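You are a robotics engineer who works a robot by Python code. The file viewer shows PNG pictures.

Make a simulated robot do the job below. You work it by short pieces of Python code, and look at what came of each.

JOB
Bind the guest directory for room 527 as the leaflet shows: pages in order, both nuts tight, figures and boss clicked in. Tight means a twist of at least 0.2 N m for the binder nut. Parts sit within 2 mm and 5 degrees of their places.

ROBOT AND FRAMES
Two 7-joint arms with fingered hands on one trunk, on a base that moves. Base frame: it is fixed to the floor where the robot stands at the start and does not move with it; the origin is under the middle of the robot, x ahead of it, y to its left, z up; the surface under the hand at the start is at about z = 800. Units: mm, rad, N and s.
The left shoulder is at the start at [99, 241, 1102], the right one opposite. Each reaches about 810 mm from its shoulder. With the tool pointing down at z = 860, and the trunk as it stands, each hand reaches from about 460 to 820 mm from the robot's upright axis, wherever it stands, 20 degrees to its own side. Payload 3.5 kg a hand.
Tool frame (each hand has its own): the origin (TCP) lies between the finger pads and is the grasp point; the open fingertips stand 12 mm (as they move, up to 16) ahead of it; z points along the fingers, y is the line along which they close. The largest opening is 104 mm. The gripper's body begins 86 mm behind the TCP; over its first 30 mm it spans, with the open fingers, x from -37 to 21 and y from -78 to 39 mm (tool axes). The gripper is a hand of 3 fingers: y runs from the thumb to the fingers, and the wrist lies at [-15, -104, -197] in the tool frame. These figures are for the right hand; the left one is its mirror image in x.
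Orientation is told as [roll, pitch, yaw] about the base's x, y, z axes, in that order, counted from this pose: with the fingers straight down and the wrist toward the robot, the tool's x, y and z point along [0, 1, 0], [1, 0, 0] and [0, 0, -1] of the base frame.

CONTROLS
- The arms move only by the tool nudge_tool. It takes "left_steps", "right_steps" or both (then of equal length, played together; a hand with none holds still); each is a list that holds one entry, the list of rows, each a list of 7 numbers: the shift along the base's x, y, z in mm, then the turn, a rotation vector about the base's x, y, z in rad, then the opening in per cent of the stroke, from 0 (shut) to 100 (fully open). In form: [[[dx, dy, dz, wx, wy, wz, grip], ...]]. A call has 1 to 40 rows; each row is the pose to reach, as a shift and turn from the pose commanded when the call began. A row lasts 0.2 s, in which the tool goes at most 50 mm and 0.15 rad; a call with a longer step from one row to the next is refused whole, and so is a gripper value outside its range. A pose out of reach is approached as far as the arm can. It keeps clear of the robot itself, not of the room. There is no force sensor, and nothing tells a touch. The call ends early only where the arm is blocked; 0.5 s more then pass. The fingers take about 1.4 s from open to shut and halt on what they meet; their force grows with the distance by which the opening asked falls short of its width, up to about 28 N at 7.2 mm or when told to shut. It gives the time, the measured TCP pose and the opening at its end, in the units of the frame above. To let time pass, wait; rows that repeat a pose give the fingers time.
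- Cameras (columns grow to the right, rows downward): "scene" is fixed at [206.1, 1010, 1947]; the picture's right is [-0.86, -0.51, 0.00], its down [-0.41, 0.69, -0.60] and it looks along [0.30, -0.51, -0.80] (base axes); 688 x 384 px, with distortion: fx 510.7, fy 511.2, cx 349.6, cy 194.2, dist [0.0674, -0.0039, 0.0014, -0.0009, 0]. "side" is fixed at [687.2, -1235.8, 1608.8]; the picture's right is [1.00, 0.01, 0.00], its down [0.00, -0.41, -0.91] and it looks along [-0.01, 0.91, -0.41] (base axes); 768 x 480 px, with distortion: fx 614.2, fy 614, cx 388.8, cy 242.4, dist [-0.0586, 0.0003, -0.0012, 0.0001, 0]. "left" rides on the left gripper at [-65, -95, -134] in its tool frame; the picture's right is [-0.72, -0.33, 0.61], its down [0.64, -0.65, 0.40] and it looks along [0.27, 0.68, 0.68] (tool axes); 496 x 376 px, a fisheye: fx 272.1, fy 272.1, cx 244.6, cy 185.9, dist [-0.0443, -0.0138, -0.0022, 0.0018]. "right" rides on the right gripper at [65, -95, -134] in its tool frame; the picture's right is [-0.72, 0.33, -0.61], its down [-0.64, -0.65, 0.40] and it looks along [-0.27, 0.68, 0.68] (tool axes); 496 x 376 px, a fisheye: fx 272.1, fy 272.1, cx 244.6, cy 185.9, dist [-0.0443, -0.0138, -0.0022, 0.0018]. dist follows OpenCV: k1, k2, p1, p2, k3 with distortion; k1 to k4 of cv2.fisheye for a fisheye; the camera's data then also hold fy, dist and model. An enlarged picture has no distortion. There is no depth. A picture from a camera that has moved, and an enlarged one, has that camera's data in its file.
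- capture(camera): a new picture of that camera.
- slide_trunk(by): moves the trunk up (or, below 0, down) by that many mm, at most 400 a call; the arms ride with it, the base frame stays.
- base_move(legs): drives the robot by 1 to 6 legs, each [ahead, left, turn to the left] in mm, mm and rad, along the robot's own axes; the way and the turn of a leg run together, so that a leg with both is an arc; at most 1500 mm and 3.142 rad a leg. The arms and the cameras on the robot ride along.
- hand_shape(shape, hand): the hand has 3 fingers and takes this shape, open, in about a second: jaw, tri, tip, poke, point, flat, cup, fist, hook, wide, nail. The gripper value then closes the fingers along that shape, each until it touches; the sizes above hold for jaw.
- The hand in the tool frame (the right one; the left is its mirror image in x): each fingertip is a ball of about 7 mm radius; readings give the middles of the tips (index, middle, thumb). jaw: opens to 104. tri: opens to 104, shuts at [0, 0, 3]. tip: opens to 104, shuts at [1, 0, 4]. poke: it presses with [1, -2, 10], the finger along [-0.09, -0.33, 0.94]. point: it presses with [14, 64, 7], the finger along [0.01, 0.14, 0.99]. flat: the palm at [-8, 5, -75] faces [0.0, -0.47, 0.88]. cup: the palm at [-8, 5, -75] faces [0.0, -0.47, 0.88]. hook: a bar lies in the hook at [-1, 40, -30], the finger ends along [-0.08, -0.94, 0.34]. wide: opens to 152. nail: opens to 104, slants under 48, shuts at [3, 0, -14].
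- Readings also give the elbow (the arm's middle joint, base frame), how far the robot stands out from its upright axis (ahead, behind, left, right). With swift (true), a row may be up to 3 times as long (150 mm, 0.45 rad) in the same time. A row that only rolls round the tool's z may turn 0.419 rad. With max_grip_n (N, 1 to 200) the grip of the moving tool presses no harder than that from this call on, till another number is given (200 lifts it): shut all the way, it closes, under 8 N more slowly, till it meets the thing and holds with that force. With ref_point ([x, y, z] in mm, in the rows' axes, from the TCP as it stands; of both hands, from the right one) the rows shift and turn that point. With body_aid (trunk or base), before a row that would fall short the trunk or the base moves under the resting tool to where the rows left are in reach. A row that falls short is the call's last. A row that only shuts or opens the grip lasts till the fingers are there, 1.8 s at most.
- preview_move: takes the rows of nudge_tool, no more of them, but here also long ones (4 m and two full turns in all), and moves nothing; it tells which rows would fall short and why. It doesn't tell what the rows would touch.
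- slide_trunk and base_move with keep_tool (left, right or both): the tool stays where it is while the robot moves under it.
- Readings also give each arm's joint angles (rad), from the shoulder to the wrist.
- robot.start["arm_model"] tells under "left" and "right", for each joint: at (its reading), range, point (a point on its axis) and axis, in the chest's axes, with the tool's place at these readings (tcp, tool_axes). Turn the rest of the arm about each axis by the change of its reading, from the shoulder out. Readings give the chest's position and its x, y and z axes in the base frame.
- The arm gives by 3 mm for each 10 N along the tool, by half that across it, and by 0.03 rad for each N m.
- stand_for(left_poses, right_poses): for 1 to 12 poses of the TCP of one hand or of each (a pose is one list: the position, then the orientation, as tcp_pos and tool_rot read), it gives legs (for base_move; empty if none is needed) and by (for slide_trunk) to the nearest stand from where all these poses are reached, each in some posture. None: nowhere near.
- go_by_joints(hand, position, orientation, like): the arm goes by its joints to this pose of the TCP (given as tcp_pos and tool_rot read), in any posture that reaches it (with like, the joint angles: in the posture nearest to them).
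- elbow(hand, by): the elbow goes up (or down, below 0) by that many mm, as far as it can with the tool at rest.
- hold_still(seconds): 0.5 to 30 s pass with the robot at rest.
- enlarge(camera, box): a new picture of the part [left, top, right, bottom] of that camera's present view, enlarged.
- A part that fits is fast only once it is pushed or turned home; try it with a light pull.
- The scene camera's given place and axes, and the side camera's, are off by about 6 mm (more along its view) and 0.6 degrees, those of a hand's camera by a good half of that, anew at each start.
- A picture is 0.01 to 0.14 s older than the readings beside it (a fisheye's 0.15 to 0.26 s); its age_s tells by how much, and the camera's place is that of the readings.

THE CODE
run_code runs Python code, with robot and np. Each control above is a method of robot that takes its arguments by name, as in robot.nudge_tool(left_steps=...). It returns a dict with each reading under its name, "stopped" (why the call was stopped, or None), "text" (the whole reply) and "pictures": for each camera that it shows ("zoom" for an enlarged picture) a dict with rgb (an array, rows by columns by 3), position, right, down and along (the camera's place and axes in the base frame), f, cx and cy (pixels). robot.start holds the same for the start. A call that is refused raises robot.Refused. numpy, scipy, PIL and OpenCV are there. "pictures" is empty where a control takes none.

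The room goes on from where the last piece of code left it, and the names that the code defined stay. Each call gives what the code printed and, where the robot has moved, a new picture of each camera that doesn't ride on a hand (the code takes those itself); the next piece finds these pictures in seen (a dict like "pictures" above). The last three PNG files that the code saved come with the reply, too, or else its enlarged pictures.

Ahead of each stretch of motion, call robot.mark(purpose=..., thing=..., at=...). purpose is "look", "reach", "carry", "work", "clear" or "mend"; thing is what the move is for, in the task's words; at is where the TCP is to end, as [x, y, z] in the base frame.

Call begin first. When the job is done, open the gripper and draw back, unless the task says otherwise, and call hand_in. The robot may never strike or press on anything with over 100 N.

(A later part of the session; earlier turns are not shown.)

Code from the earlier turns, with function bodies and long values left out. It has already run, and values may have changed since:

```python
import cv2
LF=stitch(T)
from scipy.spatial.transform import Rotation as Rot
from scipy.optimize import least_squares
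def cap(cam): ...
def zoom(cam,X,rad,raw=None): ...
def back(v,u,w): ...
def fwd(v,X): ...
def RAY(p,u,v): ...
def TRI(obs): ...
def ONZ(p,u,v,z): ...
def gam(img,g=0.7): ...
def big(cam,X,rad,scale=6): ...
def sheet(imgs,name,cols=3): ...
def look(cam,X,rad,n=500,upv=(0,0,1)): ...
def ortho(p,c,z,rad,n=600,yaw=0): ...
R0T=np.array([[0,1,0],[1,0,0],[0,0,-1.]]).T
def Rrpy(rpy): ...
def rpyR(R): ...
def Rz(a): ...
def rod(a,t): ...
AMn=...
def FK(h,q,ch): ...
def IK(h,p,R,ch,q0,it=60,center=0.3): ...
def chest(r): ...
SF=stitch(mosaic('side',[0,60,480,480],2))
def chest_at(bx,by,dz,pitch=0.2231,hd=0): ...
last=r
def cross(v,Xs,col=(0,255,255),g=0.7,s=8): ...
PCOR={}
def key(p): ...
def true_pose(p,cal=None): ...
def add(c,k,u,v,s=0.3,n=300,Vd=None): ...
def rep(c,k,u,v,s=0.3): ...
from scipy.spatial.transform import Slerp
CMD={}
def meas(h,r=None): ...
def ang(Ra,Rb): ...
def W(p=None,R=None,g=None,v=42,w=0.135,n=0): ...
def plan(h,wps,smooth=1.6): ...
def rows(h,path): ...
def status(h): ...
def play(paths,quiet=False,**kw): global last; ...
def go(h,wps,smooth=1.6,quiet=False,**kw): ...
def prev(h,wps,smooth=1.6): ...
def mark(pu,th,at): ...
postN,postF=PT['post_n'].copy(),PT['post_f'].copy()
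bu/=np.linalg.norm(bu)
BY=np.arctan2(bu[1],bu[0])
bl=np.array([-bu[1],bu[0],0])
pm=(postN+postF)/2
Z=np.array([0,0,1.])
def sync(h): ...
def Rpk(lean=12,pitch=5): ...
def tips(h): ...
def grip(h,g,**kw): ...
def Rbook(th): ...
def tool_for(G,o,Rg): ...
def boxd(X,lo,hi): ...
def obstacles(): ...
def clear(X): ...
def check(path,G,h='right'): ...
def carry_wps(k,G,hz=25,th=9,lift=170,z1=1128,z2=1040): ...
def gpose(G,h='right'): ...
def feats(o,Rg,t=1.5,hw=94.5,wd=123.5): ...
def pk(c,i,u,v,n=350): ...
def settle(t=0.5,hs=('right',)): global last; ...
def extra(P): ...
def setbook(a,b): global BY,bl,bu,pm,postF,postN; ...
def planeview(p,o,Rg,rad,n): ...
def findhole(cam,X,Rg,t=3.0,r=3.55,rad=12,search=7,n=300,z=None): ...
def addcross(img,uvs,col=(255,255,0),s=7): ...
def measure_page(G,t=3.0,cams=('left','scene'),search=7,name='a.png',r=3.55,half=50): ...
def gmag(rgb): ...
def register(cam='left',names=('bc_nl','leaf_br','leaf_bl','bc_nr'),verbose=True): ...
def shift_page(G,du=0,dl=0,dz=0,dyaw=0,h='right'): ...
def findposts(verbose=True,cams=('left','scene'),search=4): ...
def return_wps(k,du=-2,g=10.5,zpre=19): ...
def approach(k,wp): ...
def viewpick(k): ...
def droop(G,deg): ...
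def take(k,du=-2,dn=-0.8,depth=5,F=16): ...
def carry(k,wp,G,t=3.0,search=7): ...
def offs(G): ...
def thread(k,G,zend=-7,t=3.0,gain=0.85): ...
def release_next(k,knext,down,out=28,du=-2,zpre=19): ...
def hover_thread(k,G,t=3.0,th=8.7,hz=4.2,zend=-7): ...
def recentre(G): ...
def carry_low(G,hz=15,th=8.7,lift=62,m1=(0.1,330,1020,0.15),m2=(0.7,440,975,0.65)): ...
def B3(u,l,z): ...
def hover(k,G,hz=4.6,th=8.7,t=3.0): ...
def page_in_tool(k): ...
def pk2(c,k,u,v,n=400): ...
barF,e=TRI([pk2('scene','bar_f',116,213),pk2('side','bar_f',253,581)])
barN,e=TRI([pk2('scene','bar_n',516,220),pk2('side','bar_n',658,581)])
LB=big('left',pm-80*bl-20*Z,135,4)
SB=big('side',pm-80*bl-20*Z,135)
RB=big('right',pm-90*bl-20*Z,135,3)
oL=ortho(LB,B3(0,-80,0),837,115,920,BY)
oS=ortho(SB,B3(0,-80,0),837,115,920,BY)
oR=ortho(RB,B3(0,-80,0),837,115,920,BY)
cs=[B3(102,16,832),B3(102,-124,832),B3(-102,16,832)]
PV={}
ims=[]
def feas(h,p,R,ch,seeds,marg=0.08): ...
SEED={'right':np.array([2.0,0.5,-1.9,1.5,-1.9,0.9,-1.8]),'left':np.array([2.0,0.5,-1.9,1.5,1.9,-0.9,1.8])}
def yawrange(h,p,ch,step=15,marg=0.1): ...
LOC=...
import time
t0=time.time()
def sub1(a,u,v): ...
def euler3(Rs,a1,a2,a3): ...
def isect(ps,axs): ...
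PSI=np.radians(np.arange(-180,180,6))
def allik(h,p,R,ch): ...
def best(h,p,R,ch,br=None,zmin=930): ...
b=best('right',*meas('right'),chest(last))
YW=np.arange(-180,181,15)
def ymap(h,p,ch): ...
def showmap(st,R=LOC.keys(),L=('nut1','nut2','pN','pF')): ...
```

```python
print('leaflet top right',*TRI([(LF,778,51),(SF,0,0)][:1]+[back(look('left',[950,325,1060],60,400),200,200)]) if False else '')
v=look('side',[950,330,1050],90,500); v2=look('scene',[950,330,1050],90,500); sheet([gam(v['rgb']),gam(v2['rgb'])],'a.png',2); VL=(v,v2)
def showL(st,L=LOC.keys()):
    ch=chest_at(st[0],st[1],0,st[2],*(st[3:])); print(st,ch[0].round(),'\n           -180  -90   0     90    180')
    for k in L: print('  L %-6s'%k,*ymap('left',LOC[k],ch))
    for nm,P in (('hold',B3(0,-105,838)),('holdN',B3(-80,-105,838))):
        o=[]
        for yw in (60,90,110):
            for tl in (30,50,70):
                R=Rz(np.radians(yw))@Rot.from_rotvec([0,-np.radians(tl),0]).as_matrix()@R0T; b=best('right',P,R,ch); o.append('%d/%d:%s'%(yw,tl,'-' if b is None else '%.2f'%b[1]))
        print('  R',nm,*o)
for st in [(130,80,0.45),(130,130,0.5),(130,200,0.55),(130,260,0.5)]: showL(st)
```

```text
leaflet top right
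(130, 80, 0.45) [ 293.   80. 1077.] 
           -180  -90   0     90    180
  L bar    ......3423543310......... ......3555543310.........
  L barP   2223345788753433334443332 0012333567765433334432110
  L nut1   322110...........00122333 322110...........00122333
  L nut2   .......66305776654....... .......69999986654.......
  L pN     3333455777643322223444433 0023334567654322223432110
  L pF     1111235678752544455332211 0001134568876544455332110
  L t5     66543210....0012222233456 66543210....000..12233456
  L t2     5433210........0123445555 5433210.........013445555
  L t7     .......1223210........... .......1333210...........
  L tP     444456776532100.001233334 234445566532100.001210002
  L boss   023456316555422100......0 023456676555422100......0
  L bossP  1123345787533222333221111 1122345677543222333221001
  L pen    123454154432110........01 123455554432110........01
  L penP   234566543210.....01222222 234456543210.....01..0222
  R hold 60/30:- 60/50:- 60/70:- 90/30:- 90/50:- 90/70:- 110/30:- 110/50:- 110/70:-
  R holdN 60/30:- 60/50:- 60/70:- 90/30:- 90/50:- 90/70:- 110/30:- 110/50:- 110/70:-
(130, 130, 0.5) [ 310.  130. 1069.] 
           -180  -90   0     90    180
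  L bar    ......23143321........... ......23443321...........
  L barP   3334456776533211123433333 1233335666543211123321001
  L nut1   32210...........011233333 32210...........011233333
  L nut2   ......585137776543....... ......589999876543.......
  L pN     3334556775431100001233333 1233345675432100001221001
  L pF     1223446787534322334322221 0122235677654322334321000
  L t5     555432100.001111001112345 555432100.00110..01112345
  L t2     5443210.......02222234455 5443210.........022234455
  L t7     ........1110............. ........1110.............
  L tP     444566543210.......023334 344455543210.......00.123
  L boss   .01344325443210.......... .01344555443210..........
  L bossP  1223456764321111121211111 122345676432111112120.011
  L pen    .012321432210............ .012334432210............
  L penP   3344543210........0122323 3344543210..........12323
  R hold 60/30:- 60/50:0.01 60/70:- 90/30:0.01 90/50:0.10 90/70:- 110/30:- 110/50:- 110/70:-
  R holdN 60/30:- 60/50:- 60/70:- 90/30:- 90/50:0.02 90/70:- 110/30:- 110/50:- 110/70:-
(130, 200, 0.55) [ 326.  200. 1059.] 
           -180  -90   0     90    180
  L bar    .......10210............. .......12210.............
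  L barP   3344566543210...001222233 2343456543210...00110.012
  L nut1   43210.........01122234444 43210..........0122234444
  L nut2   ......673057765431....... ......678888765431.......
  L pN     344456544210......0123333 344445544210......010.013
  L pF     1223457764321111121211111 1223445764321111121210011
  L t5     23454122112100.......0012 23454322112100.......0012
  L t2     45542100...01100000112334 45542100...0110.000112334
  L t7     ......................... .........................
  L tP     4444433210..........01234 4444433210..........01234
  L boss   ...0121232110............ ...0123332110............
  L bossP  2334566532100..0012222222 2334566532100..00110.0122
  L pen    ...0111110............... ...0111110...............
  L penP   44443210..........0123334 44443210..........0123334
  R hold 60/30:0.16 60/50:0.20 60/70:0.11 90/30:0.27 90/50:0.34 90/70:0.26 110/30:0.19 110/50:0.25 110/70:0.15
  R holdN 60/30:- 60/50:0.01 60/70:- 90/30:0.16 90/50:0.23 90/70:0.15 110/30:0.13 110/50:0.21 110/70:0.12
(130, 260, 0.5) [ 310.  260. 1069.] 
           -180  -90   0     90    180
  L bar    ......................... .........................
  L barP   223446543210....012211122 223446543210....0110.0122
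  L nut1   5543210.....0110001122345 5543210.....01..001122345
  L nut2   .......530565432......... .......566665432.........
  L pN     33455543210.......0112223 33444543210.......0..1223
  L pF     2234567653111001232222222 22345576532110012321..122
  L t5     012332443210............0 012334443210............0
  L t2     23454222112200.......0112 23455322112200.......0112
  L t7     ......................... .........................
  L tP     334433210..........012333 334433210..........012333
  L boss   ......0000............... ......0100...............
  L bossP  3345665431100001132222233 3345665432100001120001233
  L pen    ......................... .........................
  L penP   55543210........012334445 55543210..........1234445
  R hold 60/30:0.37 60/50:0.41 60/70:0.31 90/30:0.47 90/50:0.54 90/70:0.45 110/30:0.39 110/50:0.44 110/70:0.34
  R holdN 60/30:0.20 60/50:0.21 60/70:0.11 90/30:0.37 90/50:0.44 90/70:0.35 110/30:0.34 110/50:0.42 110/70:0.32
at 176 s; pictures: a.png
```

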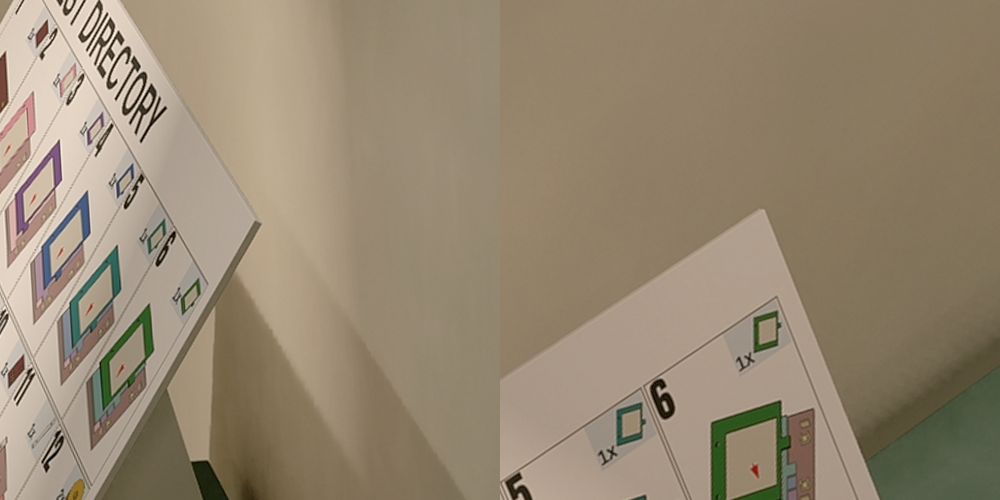

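```python
def showR(st):
    ch=chest_at(st[0],st[1],0,st[2],np.radians(st[3])); print(st,ch[0].round(),'\n           -180  -90   0     90    180')
    for k in LOC: print('  R %-6s'%k,*ymap('right',LOC[k],ch))
    for k in ('pN','pF','tP'): print('  L %-6s'%k,*ymap('left',LOC[k],ch))
for st in [(125,400,0.2231,25),(125,400,0.35,20),(125,300,0.35,35),(125,250,0.45,35),(125,480,0.3,15)]: showR(st)
```

```text
(125, 400, 0.2231, 25) [ 200.  435. 1105.] 
           -180  -90   0     90    180
  R bar    ....3345677835797........ ....3345679999997........
  R barP   3....00122345666641477653 3....00122345666678987643
  R nut1   222110............0012222 222110............0012222
  R nut2   ......345666751376....... ......345678999996.......
  R pN     4210000112234555561367654 42100.0012234555566887654
  R pF     ......01234456676126875.. ......01234456777899865..
  R t5     433210........01223444444 433210........01223444444
  R t2     332110..........011233333 332110..........011233333
  R t7     .....45666865783......... .....45679999983.........
  R tP     6543322333344322233257876 5443310011244322234567765
  R boss   4445555433334455677655444 0122235433334455655543320
  R bossP  3221122333445444522588653 3221001123445444567887643
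  R pen    5555533211222333455666555 1122233211222333445544321
  R penP   5544333333321100121356775 5544321.00221100123456765
  L pN     0123567740555554332110000 0123567887655554332110.00
  L pF     .......45225543210....... .......45565543210.......
  L tP     00234565245555422100....0 00234567765555422100....0
(125, 400, 0.35, 20) [ 246.  444. 1092.] 
           -180  -90   0     90    180
  R bar    ..1223456777557886....... ..1223456777899975.......
  R barP   3200000012234555550467643 32000.0012234555567877643
  R nut1   11100...............00111 11100...............00111
  R nut2   .....23345666622596...... .....23345678999986......
  R pN     3210000001123454453256653 321000.001123454456776653
  R pF     2.....0122345666632576542 2.....0122345666678876542
  R t5     32110..........0122333333 32110..........0122333333
  R t2     2110.............00112222 2110.............00112222
  R t7     ....344567864677......... ....344568999997.........
  R tP     6543222222333221223146876 5443221001233221223456765
  R boss   4444554322223345677655444 1111234322223445665544321
  R bossP  4322222334444433431588754 4322100123444433456787654
  R pen    5555321111122223445665555 1111221111122223345544321
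  R penP   65444333432100.0011245666 65444310001100.0012345666
  L pN     3445787523322234433222223 3345677654322234422100123
  L pF     ....3567415766543210..... ....3567787776543210.....
  L tP     2345676313222343221111122 2345676543222343210001122
(125, 300, 0.35, 35) [ 230.  374. 1092.] 
           -180  -90   0     90    180
  R bar    2344555665555456787532112 0123345665555556655421100
  R barP   420..01122345565562258764 420...0122345565567898754
  R nut1   00000..................00 00000..................00
  R nut2   ....12333456566357874.... ....12333456778999764....
  R pN     5321000012233555555147765 432100.012233555556788764
  R pF     2.....0123445566650378652 2.....0123445566678997642
  R t5     100..............00111111 100..............00111111
  R t2     000.................00000 000.................00000
  R t7     ..24556676664567873...... ..24556677665666553......
  R tP     6543332233344322223136876 6543321001234322223456876
  R boss   5555432100001222334556555 2111112100001122234555532
  R bossP  5332222333344433440368765 4332100012344433445688654
  R pen    4442100....01111223334444 2100000....00011212234432
  R penP   654443333332100.001034566 654443210002100.001234566
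  L pN     ..023567631655554321100.. ..023567887655554321100..
  L pF     .......24414543310....... .......24555543310.......
  L tP     0012356641554443221000..0 001235667655444322100...0
(125, 250, 0.45, 35) [ 259.  344. 1077.] 
           -180  -90   0     90    180
  R bar    3344455544334445677654333 1012234544334555666543321
  R barP   42.....011234566663257654 32.....011234566667887653
  R nut1   .0000.................... .0000....................
  R nut2   ...11223344556624597642.. ...01223344566678987542..
  R pN     420.....00123456665146654 420.....00123456666777654
  R pF     2......012345666660367652 2......012345666678987642
  R t5     0....................0000 0....................0000
  R t2     ......................... .........................
  R t7     2344555665555456676431112 0233445665555556665321000
  R tP     6543222122233433233325876 6533221001133433233456876
  R boss   5543210......011223455555 3210000......011123455543
  R bossP  5422222233444443442258765 432210.122344443445678754
  R pen    43210........000111223334 321...........00111123333
  R penP   7654434334431100001124567 6554432100111100001234566
  L pN     1123467863054445543321111 1123456787654445543321001
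  L pF     ......24542466543210..... ......24566666543210.....
  L tP     1234567741433344332111111 123456786543334433210.011
(125, 480, 0.3, 15) [ 232.  509. 1098.] 
           -180  -90   0     90    180
  R bar    ....345566764675......... ....345578999995.........
  R barP   4221111223345444442577654 32210.0123345444456887653
  R nut1   22210............01122232 22210............01122232
  R nut2   ......445666742584....... ......445678999984.......
  R pN     4321111112234433341367654 432111.012234433345677654
  R pF     20.0011223455555603687642 20...01223455555678986532
  R t5     543210.......012345666655 3210.0.......012345655543
  R t2     432110.........0123344444 432110.........0123344444
  R t7     ......67776346........... ......67899996...........
  R tP     6544333333332111122356776 5444321001232111123456765
  R boss   3444556554554567876422223 1223456554556666554321101
  R bossP  4322233334443333403687654 33210.0123443333456787543
  R pen    5555654333333445676544445 2223454333333445554432102
  R penP   5444433332100..0011345665 5444321..0100..0012345665
  L pN     3456786304333343322211123 34457876543333433210.1123
  L pF     ....345522766543210...... ....345677766543210......
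  L tP     2345665244333332110000012 2345667544333332110.00012
at 176 s; pictures: none, as the robot has not moved
```

```python
print('leaf top',*TRI([back(VL[0],257,222),back(VL[1],764-500,209)]))
barC=(barF+barN)/2-2.5*Z; barY=np.arctan2(*(barF-barN)[[1,0]])
def Rd(yawdeg): return Rrpy([0,0,np.radians(yawdeg)])
Rbar=Rd(np.degrees(barY)-90)
p,R=CMD['right']; sl=Slerp([0,1],Rot.from_matrix([R,Rbar]))
wp=[W(np.array([620,380,965.]),sl(0.25).as_matrix()),W(np.array([755,70,925.]),Rbar,28)]
check(plan('right',wp,2.0),None); prev('right',wp,2.0)
q=IK('right',wp[-1]['p'],Rbar,chest(last),last['right_joint angles'],it=60,center=0.02)[0]
for f in np.linspace(0,1,6):
    ch=chest_at(116.6+8*f,284.5+116*f,0,0.2231,np.radians(25*f)); q,e,m,ps=IK('right',wp[-1]['p'],Rbar,ch,q,it=20,center=0.02); print(q,round(e,1),round(m,2),ps[3].round())
```

```text
leaf top [ 951.37  321.74 1063.57] [0.25 0.25]
page      217  205  193  178  158  135  118  110  106  101   97   92   89   89
hand      129  119  118  125  110   99  101  102   97   92   87   83   79   79
forearm   205  227  260  288  306  316  322  325  325  320  312  300  290  285
zmin      919  931  948  959  961  956  952  947  943  938  934  929  926  925
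xmax      593  600  610  621  635  650    0    0    0    0    0    0    0    0
ikerr       0    0    0    0    0    0    0    0    0    0    0    0    0    0
marg       29   51   53   58   65   73   74   62   51   42   35   29   26   25
14 rows: every row is in reach
right fingertips at the last pose, as now bent (base frame): [[760.0, 58.0, 921.0], [743.0, 57.0, 922.0], [752.0, 83.0, 922.0]]
[ 2.08  0.19 -2.09  1.04 -1.58  1.75 -0.89] 0.0 0.26 [ 511.   12. 1173.]
[ 2.14  0.42 -2.11  1.26 -1.61  1.75 -0.82] 0.0 0.25 [ 523.    0. 1182.]
[ 2.18  0.65 -2.14  1.43 -1.67  1.77 -0.79] 0.0 0.24 [ 529.   -6. 1184.]
[ 2.24  0.88 -2.16  1.56 -1.74  1.8  -0.8 ] 0.0 0.2 [ 530.  -10. 1177.]
[ 2.28  1.12 -2.16  1.66 -1.84  1.86 -0.84] 0.0 0.14 [ 525.   -9. 1159.]
[ 2.31  1.36 -2.11  1.74 -1.98  1.94 -0.93] 0.0 0.06 [ 516.   -2. 1131.]
at 176 s; pictures: scene, side
```

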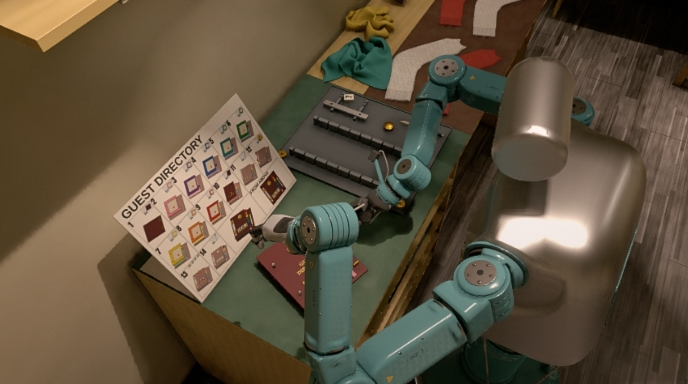

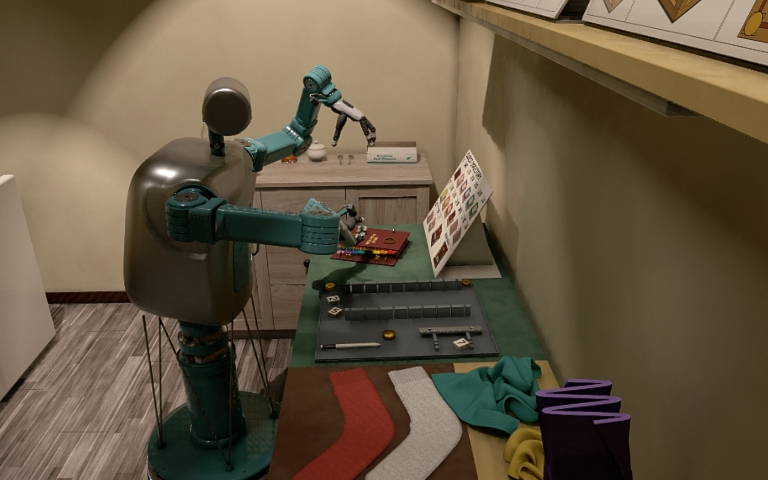

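```python
Rmid=Rd(-70); sl=Slerp([0,1],Rot.from_matrix([CMD['right'][1],Rmid]))
wp=[W(np.array([620,380,950.]),sl(0.27).as_matrix()),W(np.array([775,55,885.]),Rmid,28)]
check(plan('right',wp,2.0),None)
q=IK('right',wp[-1]['p'],Rmid,chest(last),last['right_joint angles'],it=60,center=0.02)[0]
for f in np.linspace(0,1,6):
    ch=chest_at(116.6+8*f,284.5+116*f,0,0.2231,np.radians(25*f)); q,e,m,ps=IK('right',wp[-1]['p'],Rmid,ch,q,it=20,center=0.02)
print(q,e,m)
assert m>0.15
mark('reach','binder bar',wp[-1]['p']); go('right',wp,2.0)
last=robot.base_move(legs=[[33,112,0.44]],keep_tool='right'); print(last['text'])
```

```text
page      217  206  192  178  158  131  106   90   82   75   68   62   55   54   57
hand      130  118  111  112  104   84   78   78   74   66   59   52   45   45   49
forearm   202  218  242  266  282  291  296  297  296  292  285  274  261  250  245
zmin      917  924  934  943  945  940  933  926  919  912  905  899  892  887  885
xmax      592  598  607  616  629  644    0    0    0    0    0    0    0    0    0
ikerr       0    0    0    0    0    0    0    0    0    0    0    0    0    0    0
marg       28   46   53   57   62   68   71   70   68   60   53   49   46   44   43
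[ 2.14  1.45 -2.01  1.76 -2.15  1.72 -1.2 ] 3.59419533500261e-13 0.29179388508670656
right t=179.8 tcp [774.2  55.  886.5] err [-0.8  0.   1.5] rot err mrad [-6.07  2.04  3.72] w 26.0 
   q [ 2.1   0.24 -2.23  1.16 -1.64  1.48 -1.07] elbow [506.7, -3.3, 1174.2] tips [[6.5, 20.8, 3.5], [-10.7, 23.5, 3.7], [-1.6, -21.9, 2.8]] stopped None
time: 183.9
left_tcp_pos: [368.1, 914.5, 1111.9]
left_tool_rot: [0.0, -0.001, 0.435]
left_grip_width: 103.6
left_shape: jaw
left_fingertips: [[-5.2, 58.6, 2.5], [11.4, 58.2, 3.8], [-1.0, -58.5, 1.7]]
left_joint angles: [1.447, 1.175, -0.295, 2.1, 1.429, -2.005, 0.668]
left_elbow: [114.2, 964.1, 1086.8]
right_tcp_pos: [773.6, 52.2, 885.0]
right_tool_rot: [-0.004, -0.002, -1.218]
right_grip_width: 26.0
right_shape: jaw
right_fingertips: [[6.5, 20.8, 3.5], [-10.7, 23.5, 3.7], [-1.6, -21.9, 2.8]]
right_joint angles: [2.583, 1.398, -2.534, 1.761, -2.08, 1.63, -1.155]
right_elbow: [498.5, -14.0, 1135.6]
trunk travel left (down, up): [-201.0, 553.0]
robot x, y, heading: [125.4, 401.2, 0.43]
stands out: [532.0, 240.0, 591.0, 648.0]
chest position: [199.0, 435.5, 1107.9]
chest axes: [[0.8852, 0.41, -0.2198], [-0.4203, 0.9074, 0.0003], [0.1996, 0.0921, 0.9755]]
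at 184 s; pictures: scene, side
```

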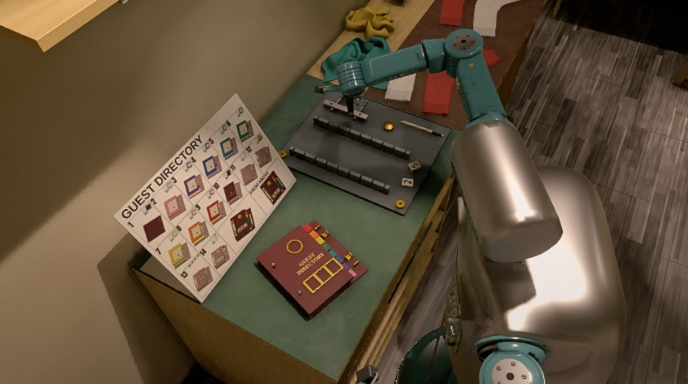

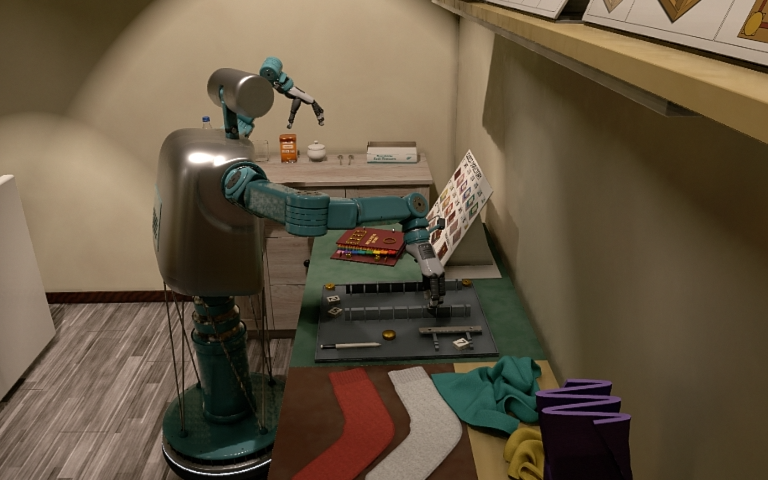

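```python
sync('right'); sync('left')
t=barC+24*Z; wp=[W(t+8*Z,Rbar,v=30),W(t,Rbar,v=15)]; prev('right',wp,1.5)
mark('reach','binder bar',t); go('right',wp,1.5,quiet=True); settle()
Rb=Rz(barY)
vs=[findhole(c,X,Rb,5.0,r=3.7,search=4) for X in (barN,barF) for c in ('right','side','scene')]
for v,X in zip(vs,[barN]*3+[barF]*3): print(v['src']['cam'],ONZ(*v['ob'],823.1)-X,round(v['score'],2))
sheet([v['show'] for v in vs],'a.png',3)
print('tips rel bar',(tips('right')-barC)@Rb)
t=meas('right')[0]; sheet([cross(look(c,t-10*Z,55,600),[*tips('right'),barC+2.5*Z]) for c in ('right','side')]+[cv2.resize(cap('left')['rgb'],(792,600))[:,100:700]],'b.png',3)
```

```text
5 rows: every row is in reach
right fingertips at the last pose, as now bent (base frame): [[826.0, -4.0, 841.0], [809.0, -6.0, 841.0], [817.0, 39.0, 842.0]]
right t=185.9 tcp [819.6  16.6 845.4] err [ 0.07 -0.34  0.8 ] rot err mrad [-0.83 -3.05  2.36] w 26.0 
   q [ 2.12  1.21 -2.25  1.31 -1.94  1.54 -1.06] elbow [549.1, 31.5, 1127.1] tips [[6.5, 20.8, 3.5], [-10.7, 23.5, 3.7], [-1.6, -21.9, 2.8]] stopped None
right [-3.4  -2.75  0.01] 0.21
side [-0.47 -0.62  0.01] 0.74
scene [0.16 0.32 0.01] 0.73
right [-0.81 -0.4  -0.01] 0.72
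side [-0.54 -0.95 -0.01] 0.7
scene [ 0.36  0.45 -0.01] 0.71
tips rel bar [[  6.61 -21.13  21.34]
 [-10.59 -23.87  21.09]
 [ -1.6   21.55  21.97]]
at 186 s; pictures: scene, side, a.png, b.png
```

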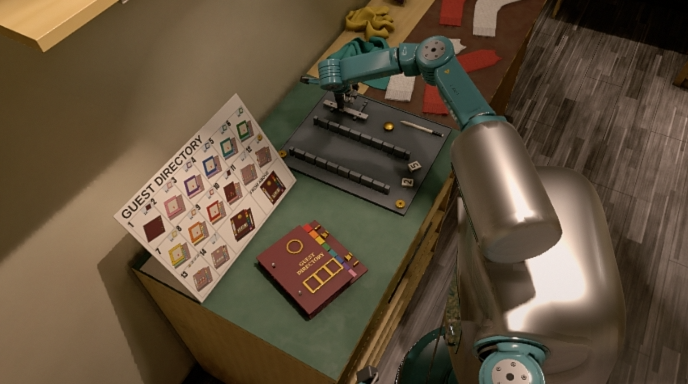

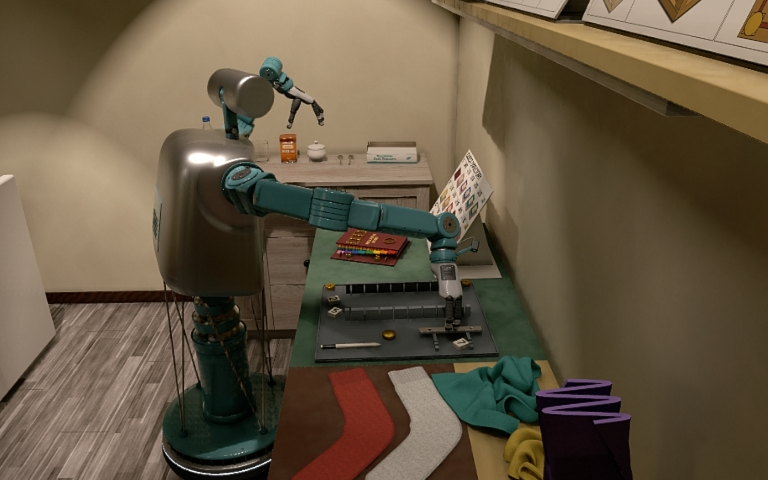

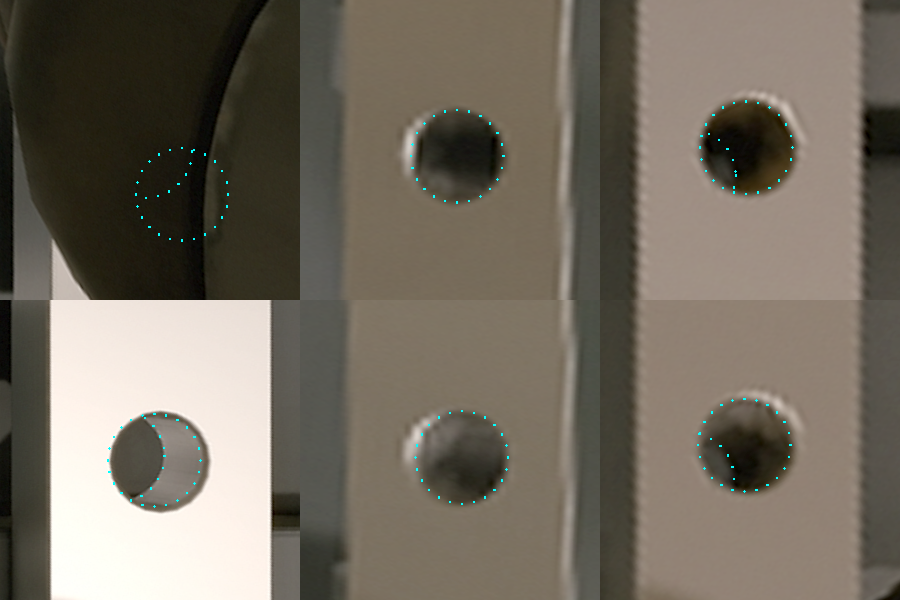

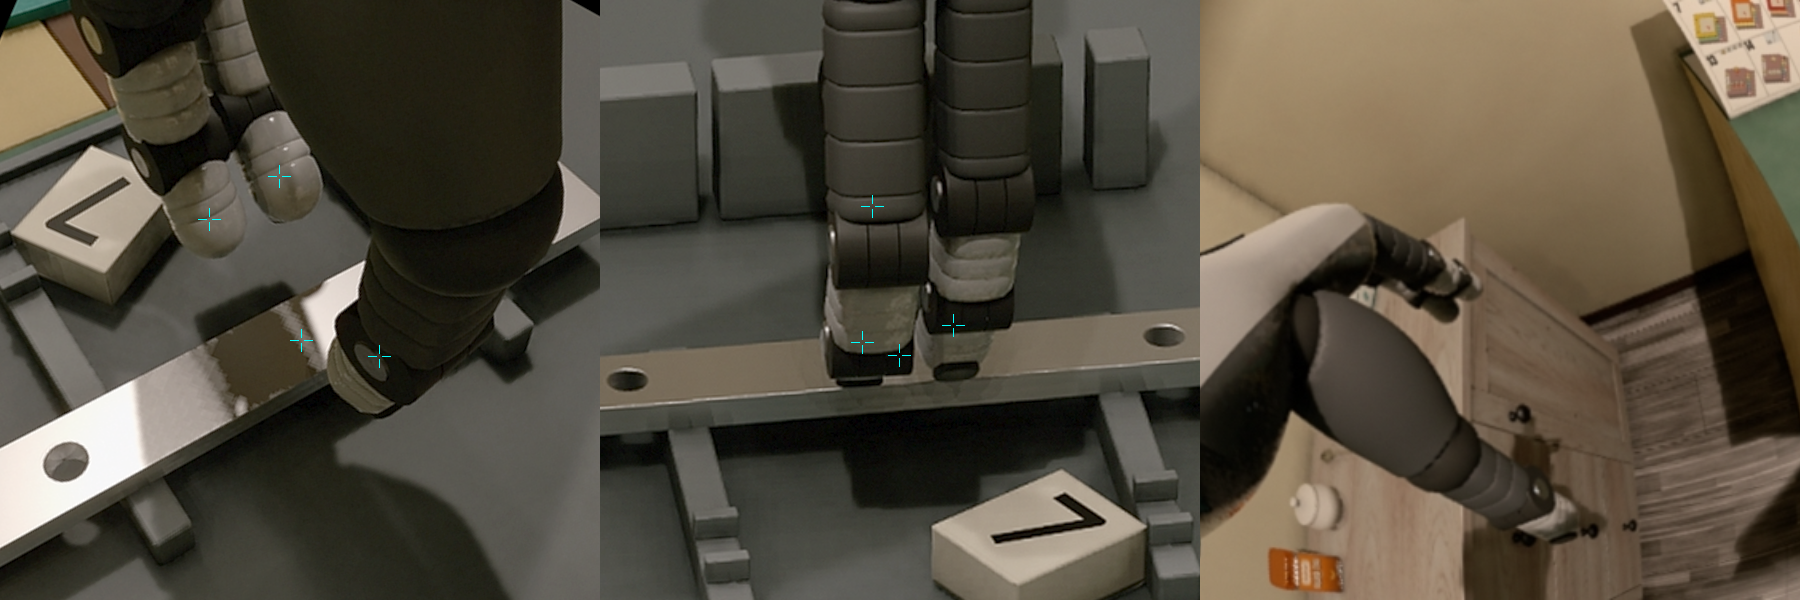

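```python
p,R=CMD['right']; pm_,_=meas('right'); t=p+(barC+4.0*Z+np.array([0.3,-0.2,0])-pm_)
mark('reach','binder bar',t); go('right',[W(t,v=10)],1.0,quiet=True); grip('right',0,max_grip_n=16)
print('tips rel bar',(tips('right')-barC)@Rb)
sync('right'); p,R=meas('right'); Rg=Rz(barY+np.pi); G0=(R.T@(barC-p),R.T@Rg); print(G0)
ph,Rh=tool_for(G0,pm+16*Z,Rbook(0)); print(ph,np.degrees(rpyR(Rh))); y0=np.degrees(rpyR(R)[2]); y1=np.degrees(rpyR(Rh)[2])
wp=[W(p+15*Z,v=15),W(p+60*Z+[-8,15,0],Rd(y0+8),v=35),W(np.array([715,320,905.]),Rd((y0+y1)/2),w=0.14),W(ph+25*Z,Rh,w=0.14),W(ph,Rh,v=18)]
PG=np.array([[a,b,-2.5] for a in np.linspace(-75,75,16) for b in (-9,9)],float)
check(plan('right',wp,2.0),G0); prev('right',wp,2.0)
sheet([gam(look(c,barC,45,600)['rgb']) for c in ('right','side')],'b.png',2)
```

```text
right t=188.4 tcp [819.4  17.7 823.8] err [-0.37  0.63 -0.01] rot err mrad [ 0.11 -2.   -0.64] w 12.2 
   q [ 1.97  1.22 -2.12  1.29 -1.99  1.52 -1.05] elbow [550.9, 27.7, 1111.6] tips [[5.5, 13.0, 3.7], [-11.3, 12.8, 3.7], [0.3, -15.1, 3.2]] stopped None
tips rel bar [[  5.41 -12.23  -0.49]
 [-11.39 -12.02  -0.53]
 [  0.23  15.87  -0.  ]]
(array([0.08, 0.77, 3.2 ]), array([[-1.,  0.,  0.],
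       [ 0.,  1., -0.],
       [-0.,  0., -1.]]))
[632.44 597.   868.33] [ 0.11  0.   73.92]
page       62   57   48   42   45   47   49   52   54   56   59   61   62   70   86  109  135  164  196  229  263  296  315  318  317
hand       35   36   46   50   41   43   45   48   50   52   58   76   99  123  148  171  192  214  236  259  283  306  318  319  319
forearm   188  204  228  244  248  250  252  255  257  261  264  267  269  268  269  268  269  268  269  270  271  272  268  263  261
zmin      822  838  861  877  882  884  886  889  891  893  896  898  898  897  896  895  894  893  892  891  889  887  878  868  863
xmax        0    0    0    0    0    0    0    0    0  767  764  744  724  717  722  723  723  723  722  720  716  711  708  707  707
ikerr       0    0    0    0    0    0    0    0    0    0    0    0    0    0    0    0    0    0    0    0    0    0    0    0    0
marg       46   41   36   32   31   31   32   34   36   37   32   29   27   27   28   30   33   37   42   48   55   49   39   38   39
25 rows: every row is in reach
right fingertips at the last pose, as now bent (base frame): [[630.0, 610.0, 865.0], [646.0, 606.0, 865.0], [628.0, 582.0, 866.0]]
at 188 s; pictures: scene, side, b.png
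```

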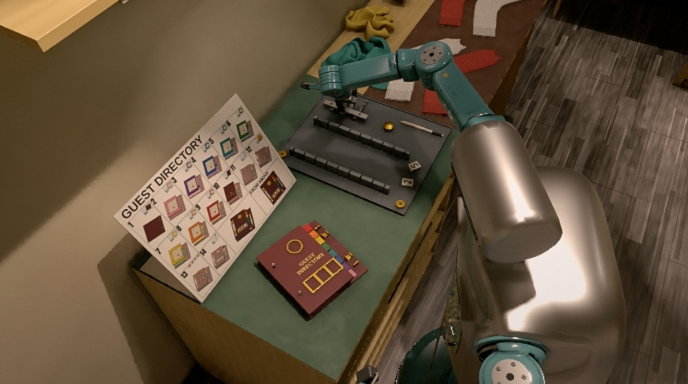

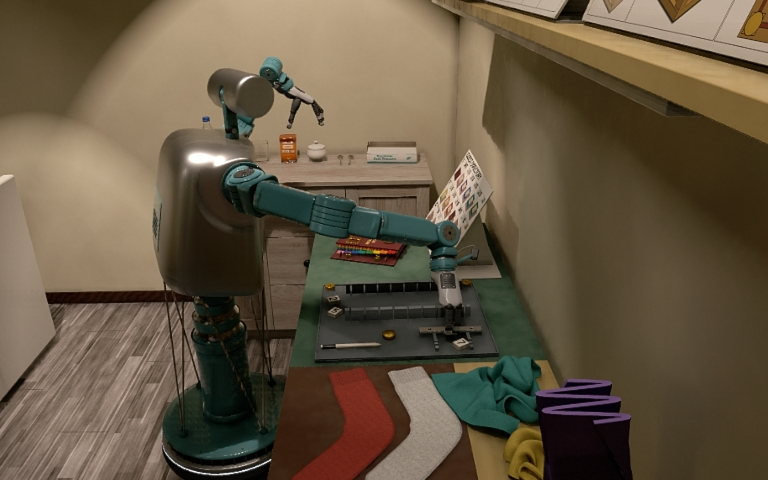

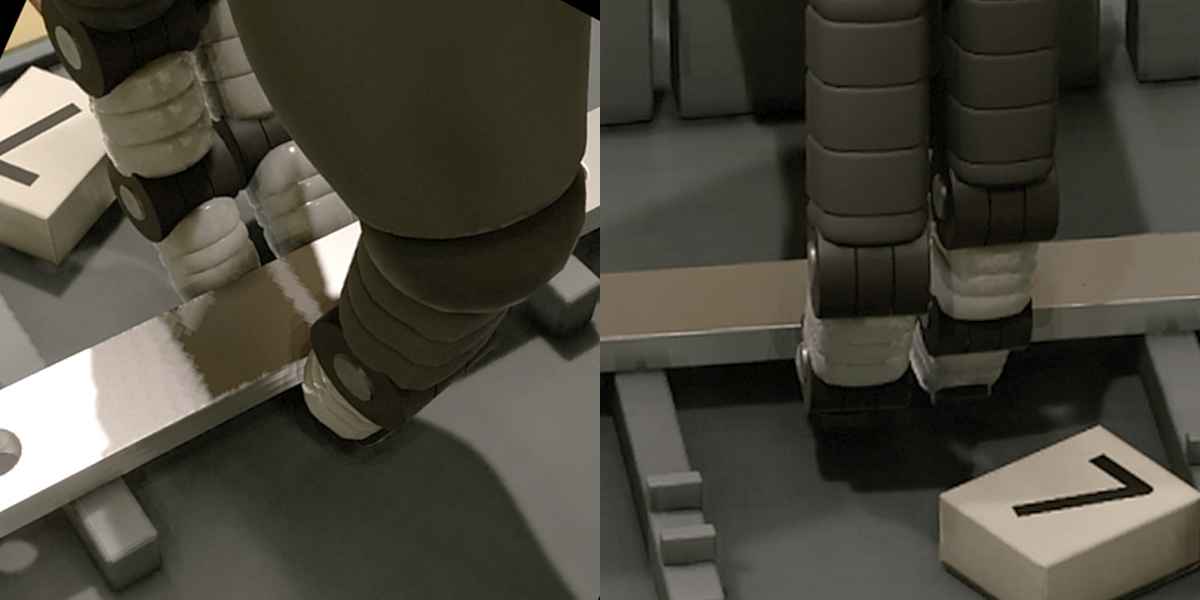

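```python
mark('carry','binder bar',ph); go('right',wp,2.0,quiet=True); settle()
def measure_bar(G,search=5,cams=('scene','side','left','right')):
    o,Rg=gpose(G); ims=[]; out={}
    for sgn,post in ((-1,postN),(1,postF)):
        X=o+Rg@[sgn*50,0,2.5]
        for c in cams:
            try:
                v=findhole(c,X,Rg,5.0,r=3.85,search=search); out[sgn,c]=v; ims.append(addcross(v['show'],fwd(v,post))); print(sgn,c,round(v['score'],2),(ONZ(*v['ob'],X[2])-post)@Rbook(0))
            except Exception as e: ims.append(np.zeros((300,300,3),np.uint8))
    sheet(ims,'a.png',len(cams)); return out
MB=measure_bar(G0)
sheet([gam(look(c,pm,90,600)['rgb']) for c in ('scene','side','right')],'b.png',3)
```

```text
right t=194.3 tcp [632.6 597.2 868.3] err [ 0.16  0.2  -0.03] rot err mrad [-4.25  3.3   0.87] w 11.3 
   q [ 1.97  0.52 -1.92  1.8  -1.82  0.7  -2.57] elbow [614.9, 225.7, 1146.2] tips [[5.5, 13.0, 3.7], [-11.3, 12.8, 3.7], [0.3, -15.1, 3.2]] stopped None
-1 scene 0.76 [ 1.29  0.78 18.56]
-1 side 0.6 [ 2.16 -0.51 18.56]
-1 left 0.73 [ 0.91 -1.45 18.56]
-1 right 0.6 [ 1.91 -1.99 18.56]
1 scene 0.05 [ 5.04 -0.12 18.37]
1 side 0.67 [ 1.78  1.4  18.37]
1 left 0.69 [ 2.58 -1.67 18.37]
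1 right 0.23 [-0.46 -4.67 18.37]
at 194 s; pictures: scene, side, a.png, b.png
```

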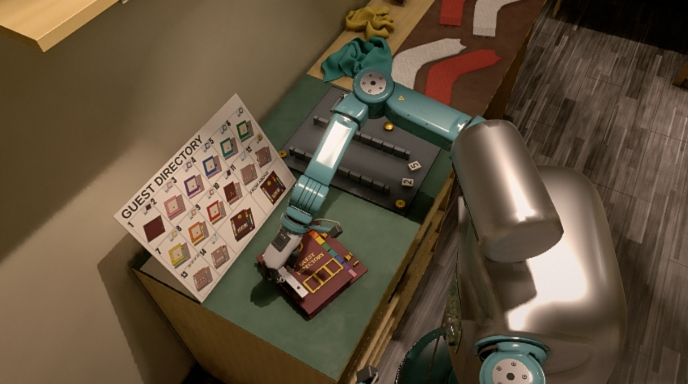

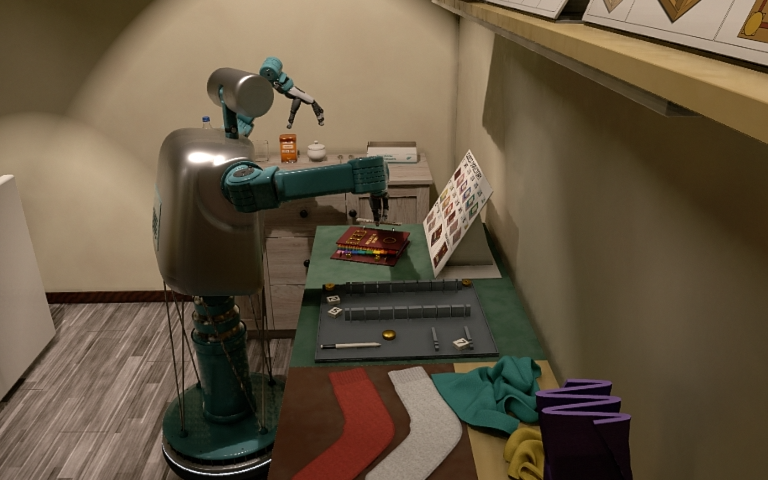

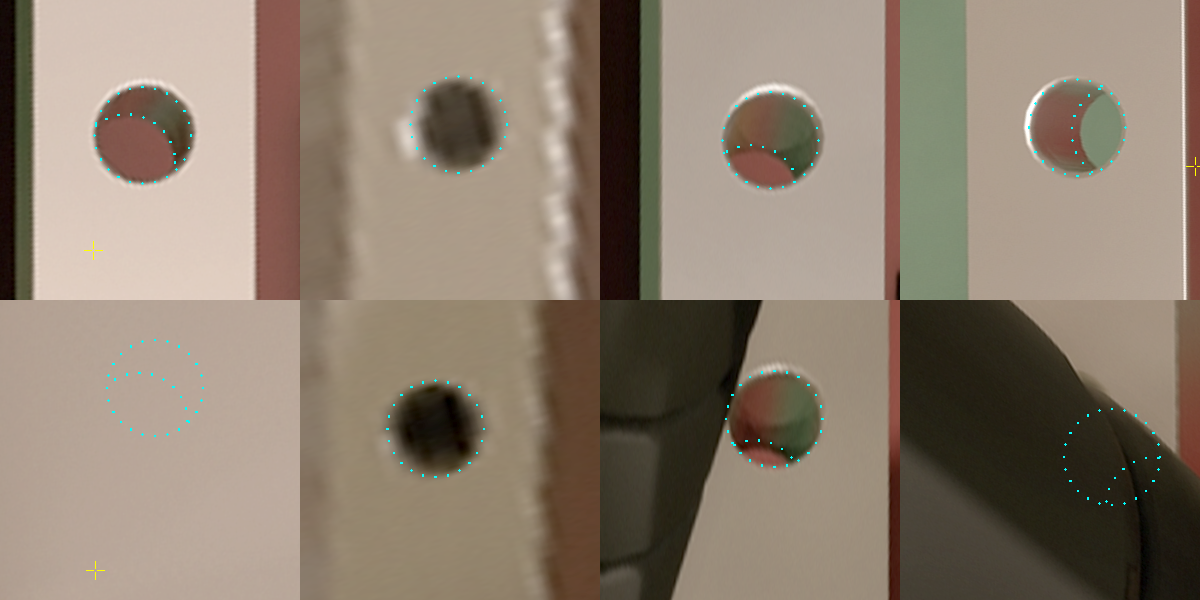

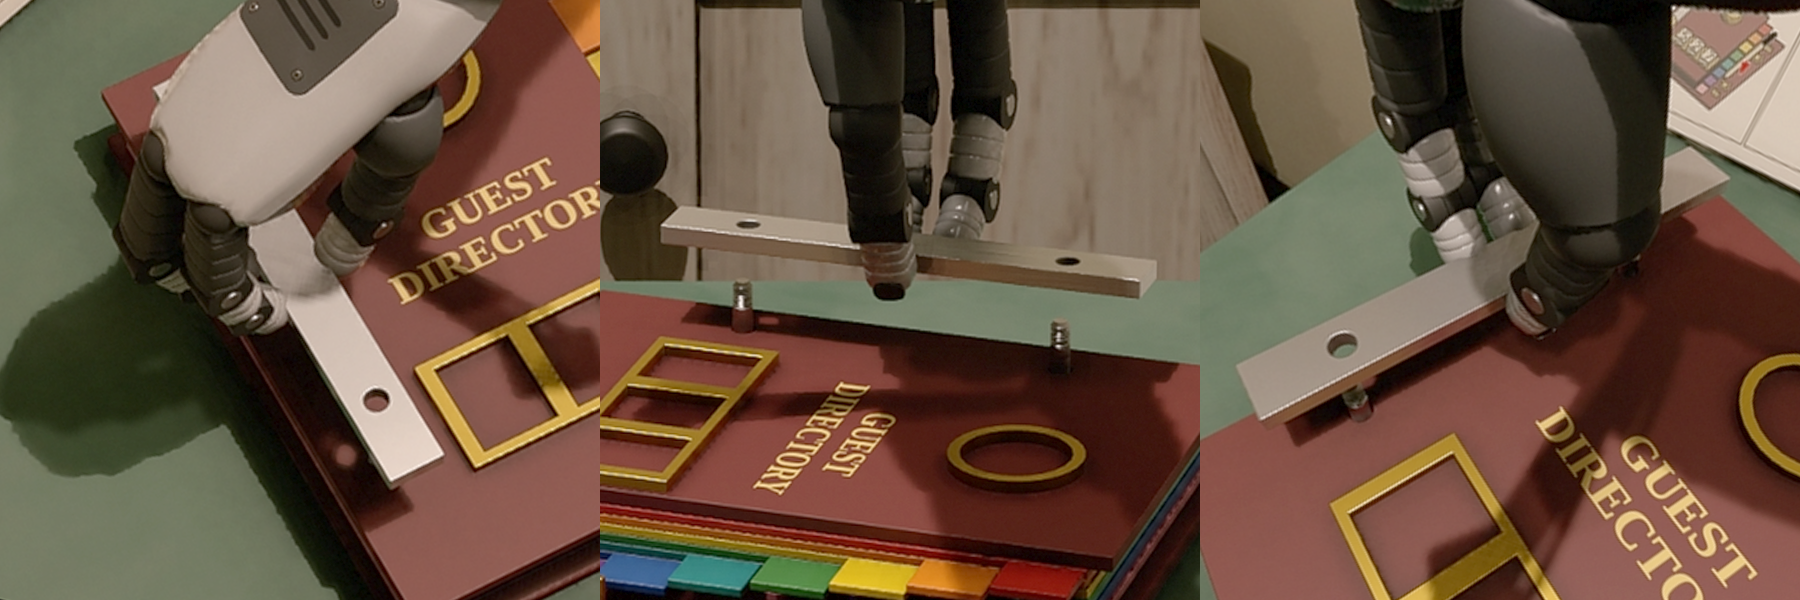

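```python
def regpts(cam,obs,sig=0.1,verbose=True):
    """pose correction of a hand camera from (3D point, observation) pairs"""
    k=key(obs[0][1][0])
    def res(x):
        PCOR[k]=x; r=[]
        for X,o in obs:
            O,d=RAY(*o); e=X-O; r+=list((e-d*(e@d))/sig)
        return np.r_[r,x[:3]/0.003,x[3:]/0.8]
    s=least_squares(res,np.zeros(6),x_scale=[1e-3]*3+[1]*3); r=res(s.x)
    if verbose: print('reg',cam,s.x[:3]*1000,s.x[3:],np.linalg.norm(r[:-6].reshape(-1,3),axis=1)*sig)
ims=[]; PO={}
for c in ('scene','side','left','right'):
    for nm,P in (('N',postN),('F',postF)):
        v=look(c,P,9,300); PO[c,nm]=v; ims.append(cross(v,P))
sheet(ims,'a.png',4)
```

```text
at 194 s; pictures: a.png
```

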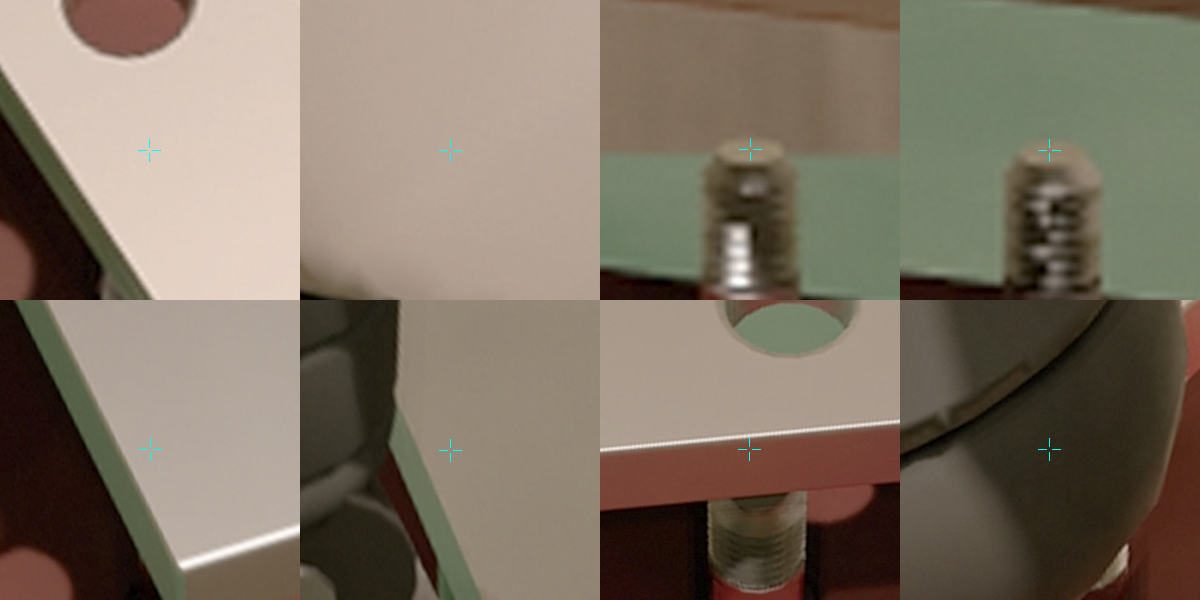

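```python
def bar_pose(MB):
    A,e=TRI([MB[-1,'scene']['ob'],MB[-1,'side']['ob']]); print('near',(A-postN)@Rbook(0),e)
    regpts('left',[(A,MB[-1,'left']['ob'])])
    B,e=TRI([MB[1,'side']['ob'],MB[1,'left']['ob']]); print('far',(B-postF)@Rbook(0),e,np.linalg.norm(B-A))
    return A,B
A,B=bar_pose(MB)
v=ortho(zoom('scene',A,50),A,A[2],40,800,BY); v2=ortho(zoom('right',A,60),A,A[2],40,800,BY); sheet([gam(v['rgb']),gam(v2['rgb'])],'b.png',2)
```

```text
near [ 1.64  0.67 18.01] [0.11 0.11]
reg left [-0.62 -3.34 -0.87] [-0.3  -0.05  0.39] [0.01]
far [ 2.09  0.91 18.74] [0.21 0.21] 100.4985759294117
at 194 s; pictures: b.png
```

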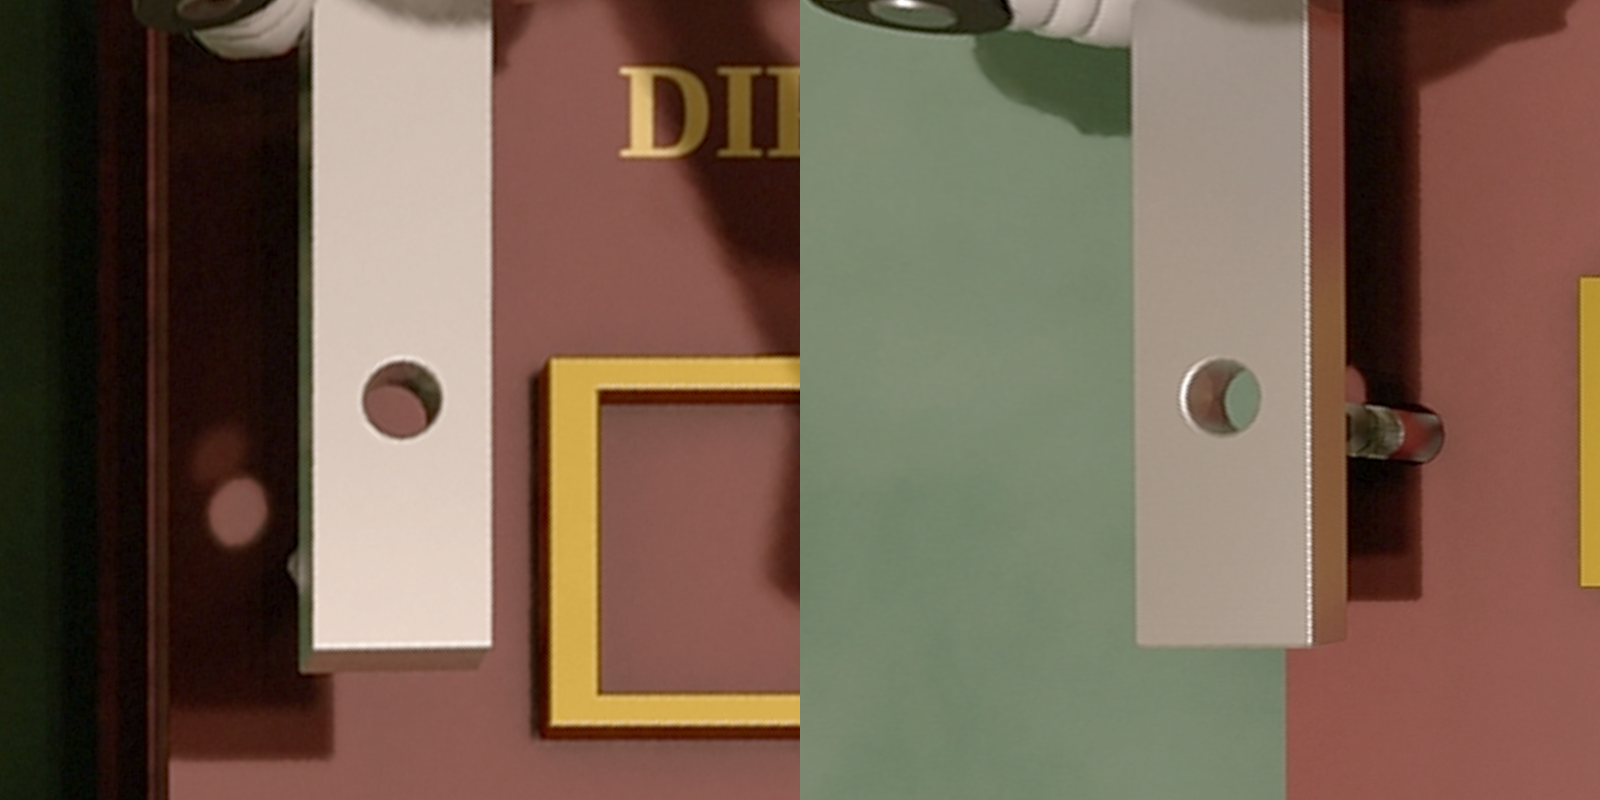

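```python
p,R=CMD['right']; t=p-1.8*bu-0.7*bl-11.5*Z
mark('carry','binder bar',t); go('right',[W(t+4*Z,v=8),W(t,v=5)],1.0,quiet=True); settle()
MB=measure_bar(G0); A,B=bar_pose(MB)
```

```text
right t=195.7 tcp [630.8 596.  856.8] err [ 0.29 -0.83 -0.03] rot err mrad [-4.25  3.3   0.87] w 11.3 
   q [ 1.95  0.52 -1.93  1.8  -1.86  0.69 -2.54] elbow [615.8, 223.4, 1139.4] tips [[5.5, 13.0, 3.7], [-11.3, 12.8, 3.7], [0.3, -15.1, 3.2]] stopped None
-1 scene 0.74 [-0.33 -0.95  7.06]
-1 side 0.63 [ 0.52 -1.93  7.06]
-1 left 0.71 [-0.5  -0.88  7.06]
-1 right 0.61 [-0.79 -2.68  7.06]
1 scene 0.05 [3.3  3.6  6.87]
1 side 0.67 [ 0.29 -0.59  6.87]
1 left 0.66 [ 1.13 -0.88  6.87]
1 right 0.24 [-3.37 -6.32  6.87]
near [ 0.03 -1.01  6.59] [0.17 0.17]
reg left [-0.49 -3.41 -0.98] [-0.3  -0.07  0.38] [0.01]
far [ 0.59 -0.85  7.19] [0.27 0.27] 100.6009715800947
at 196 s; pictures: scene, side, a.png
```

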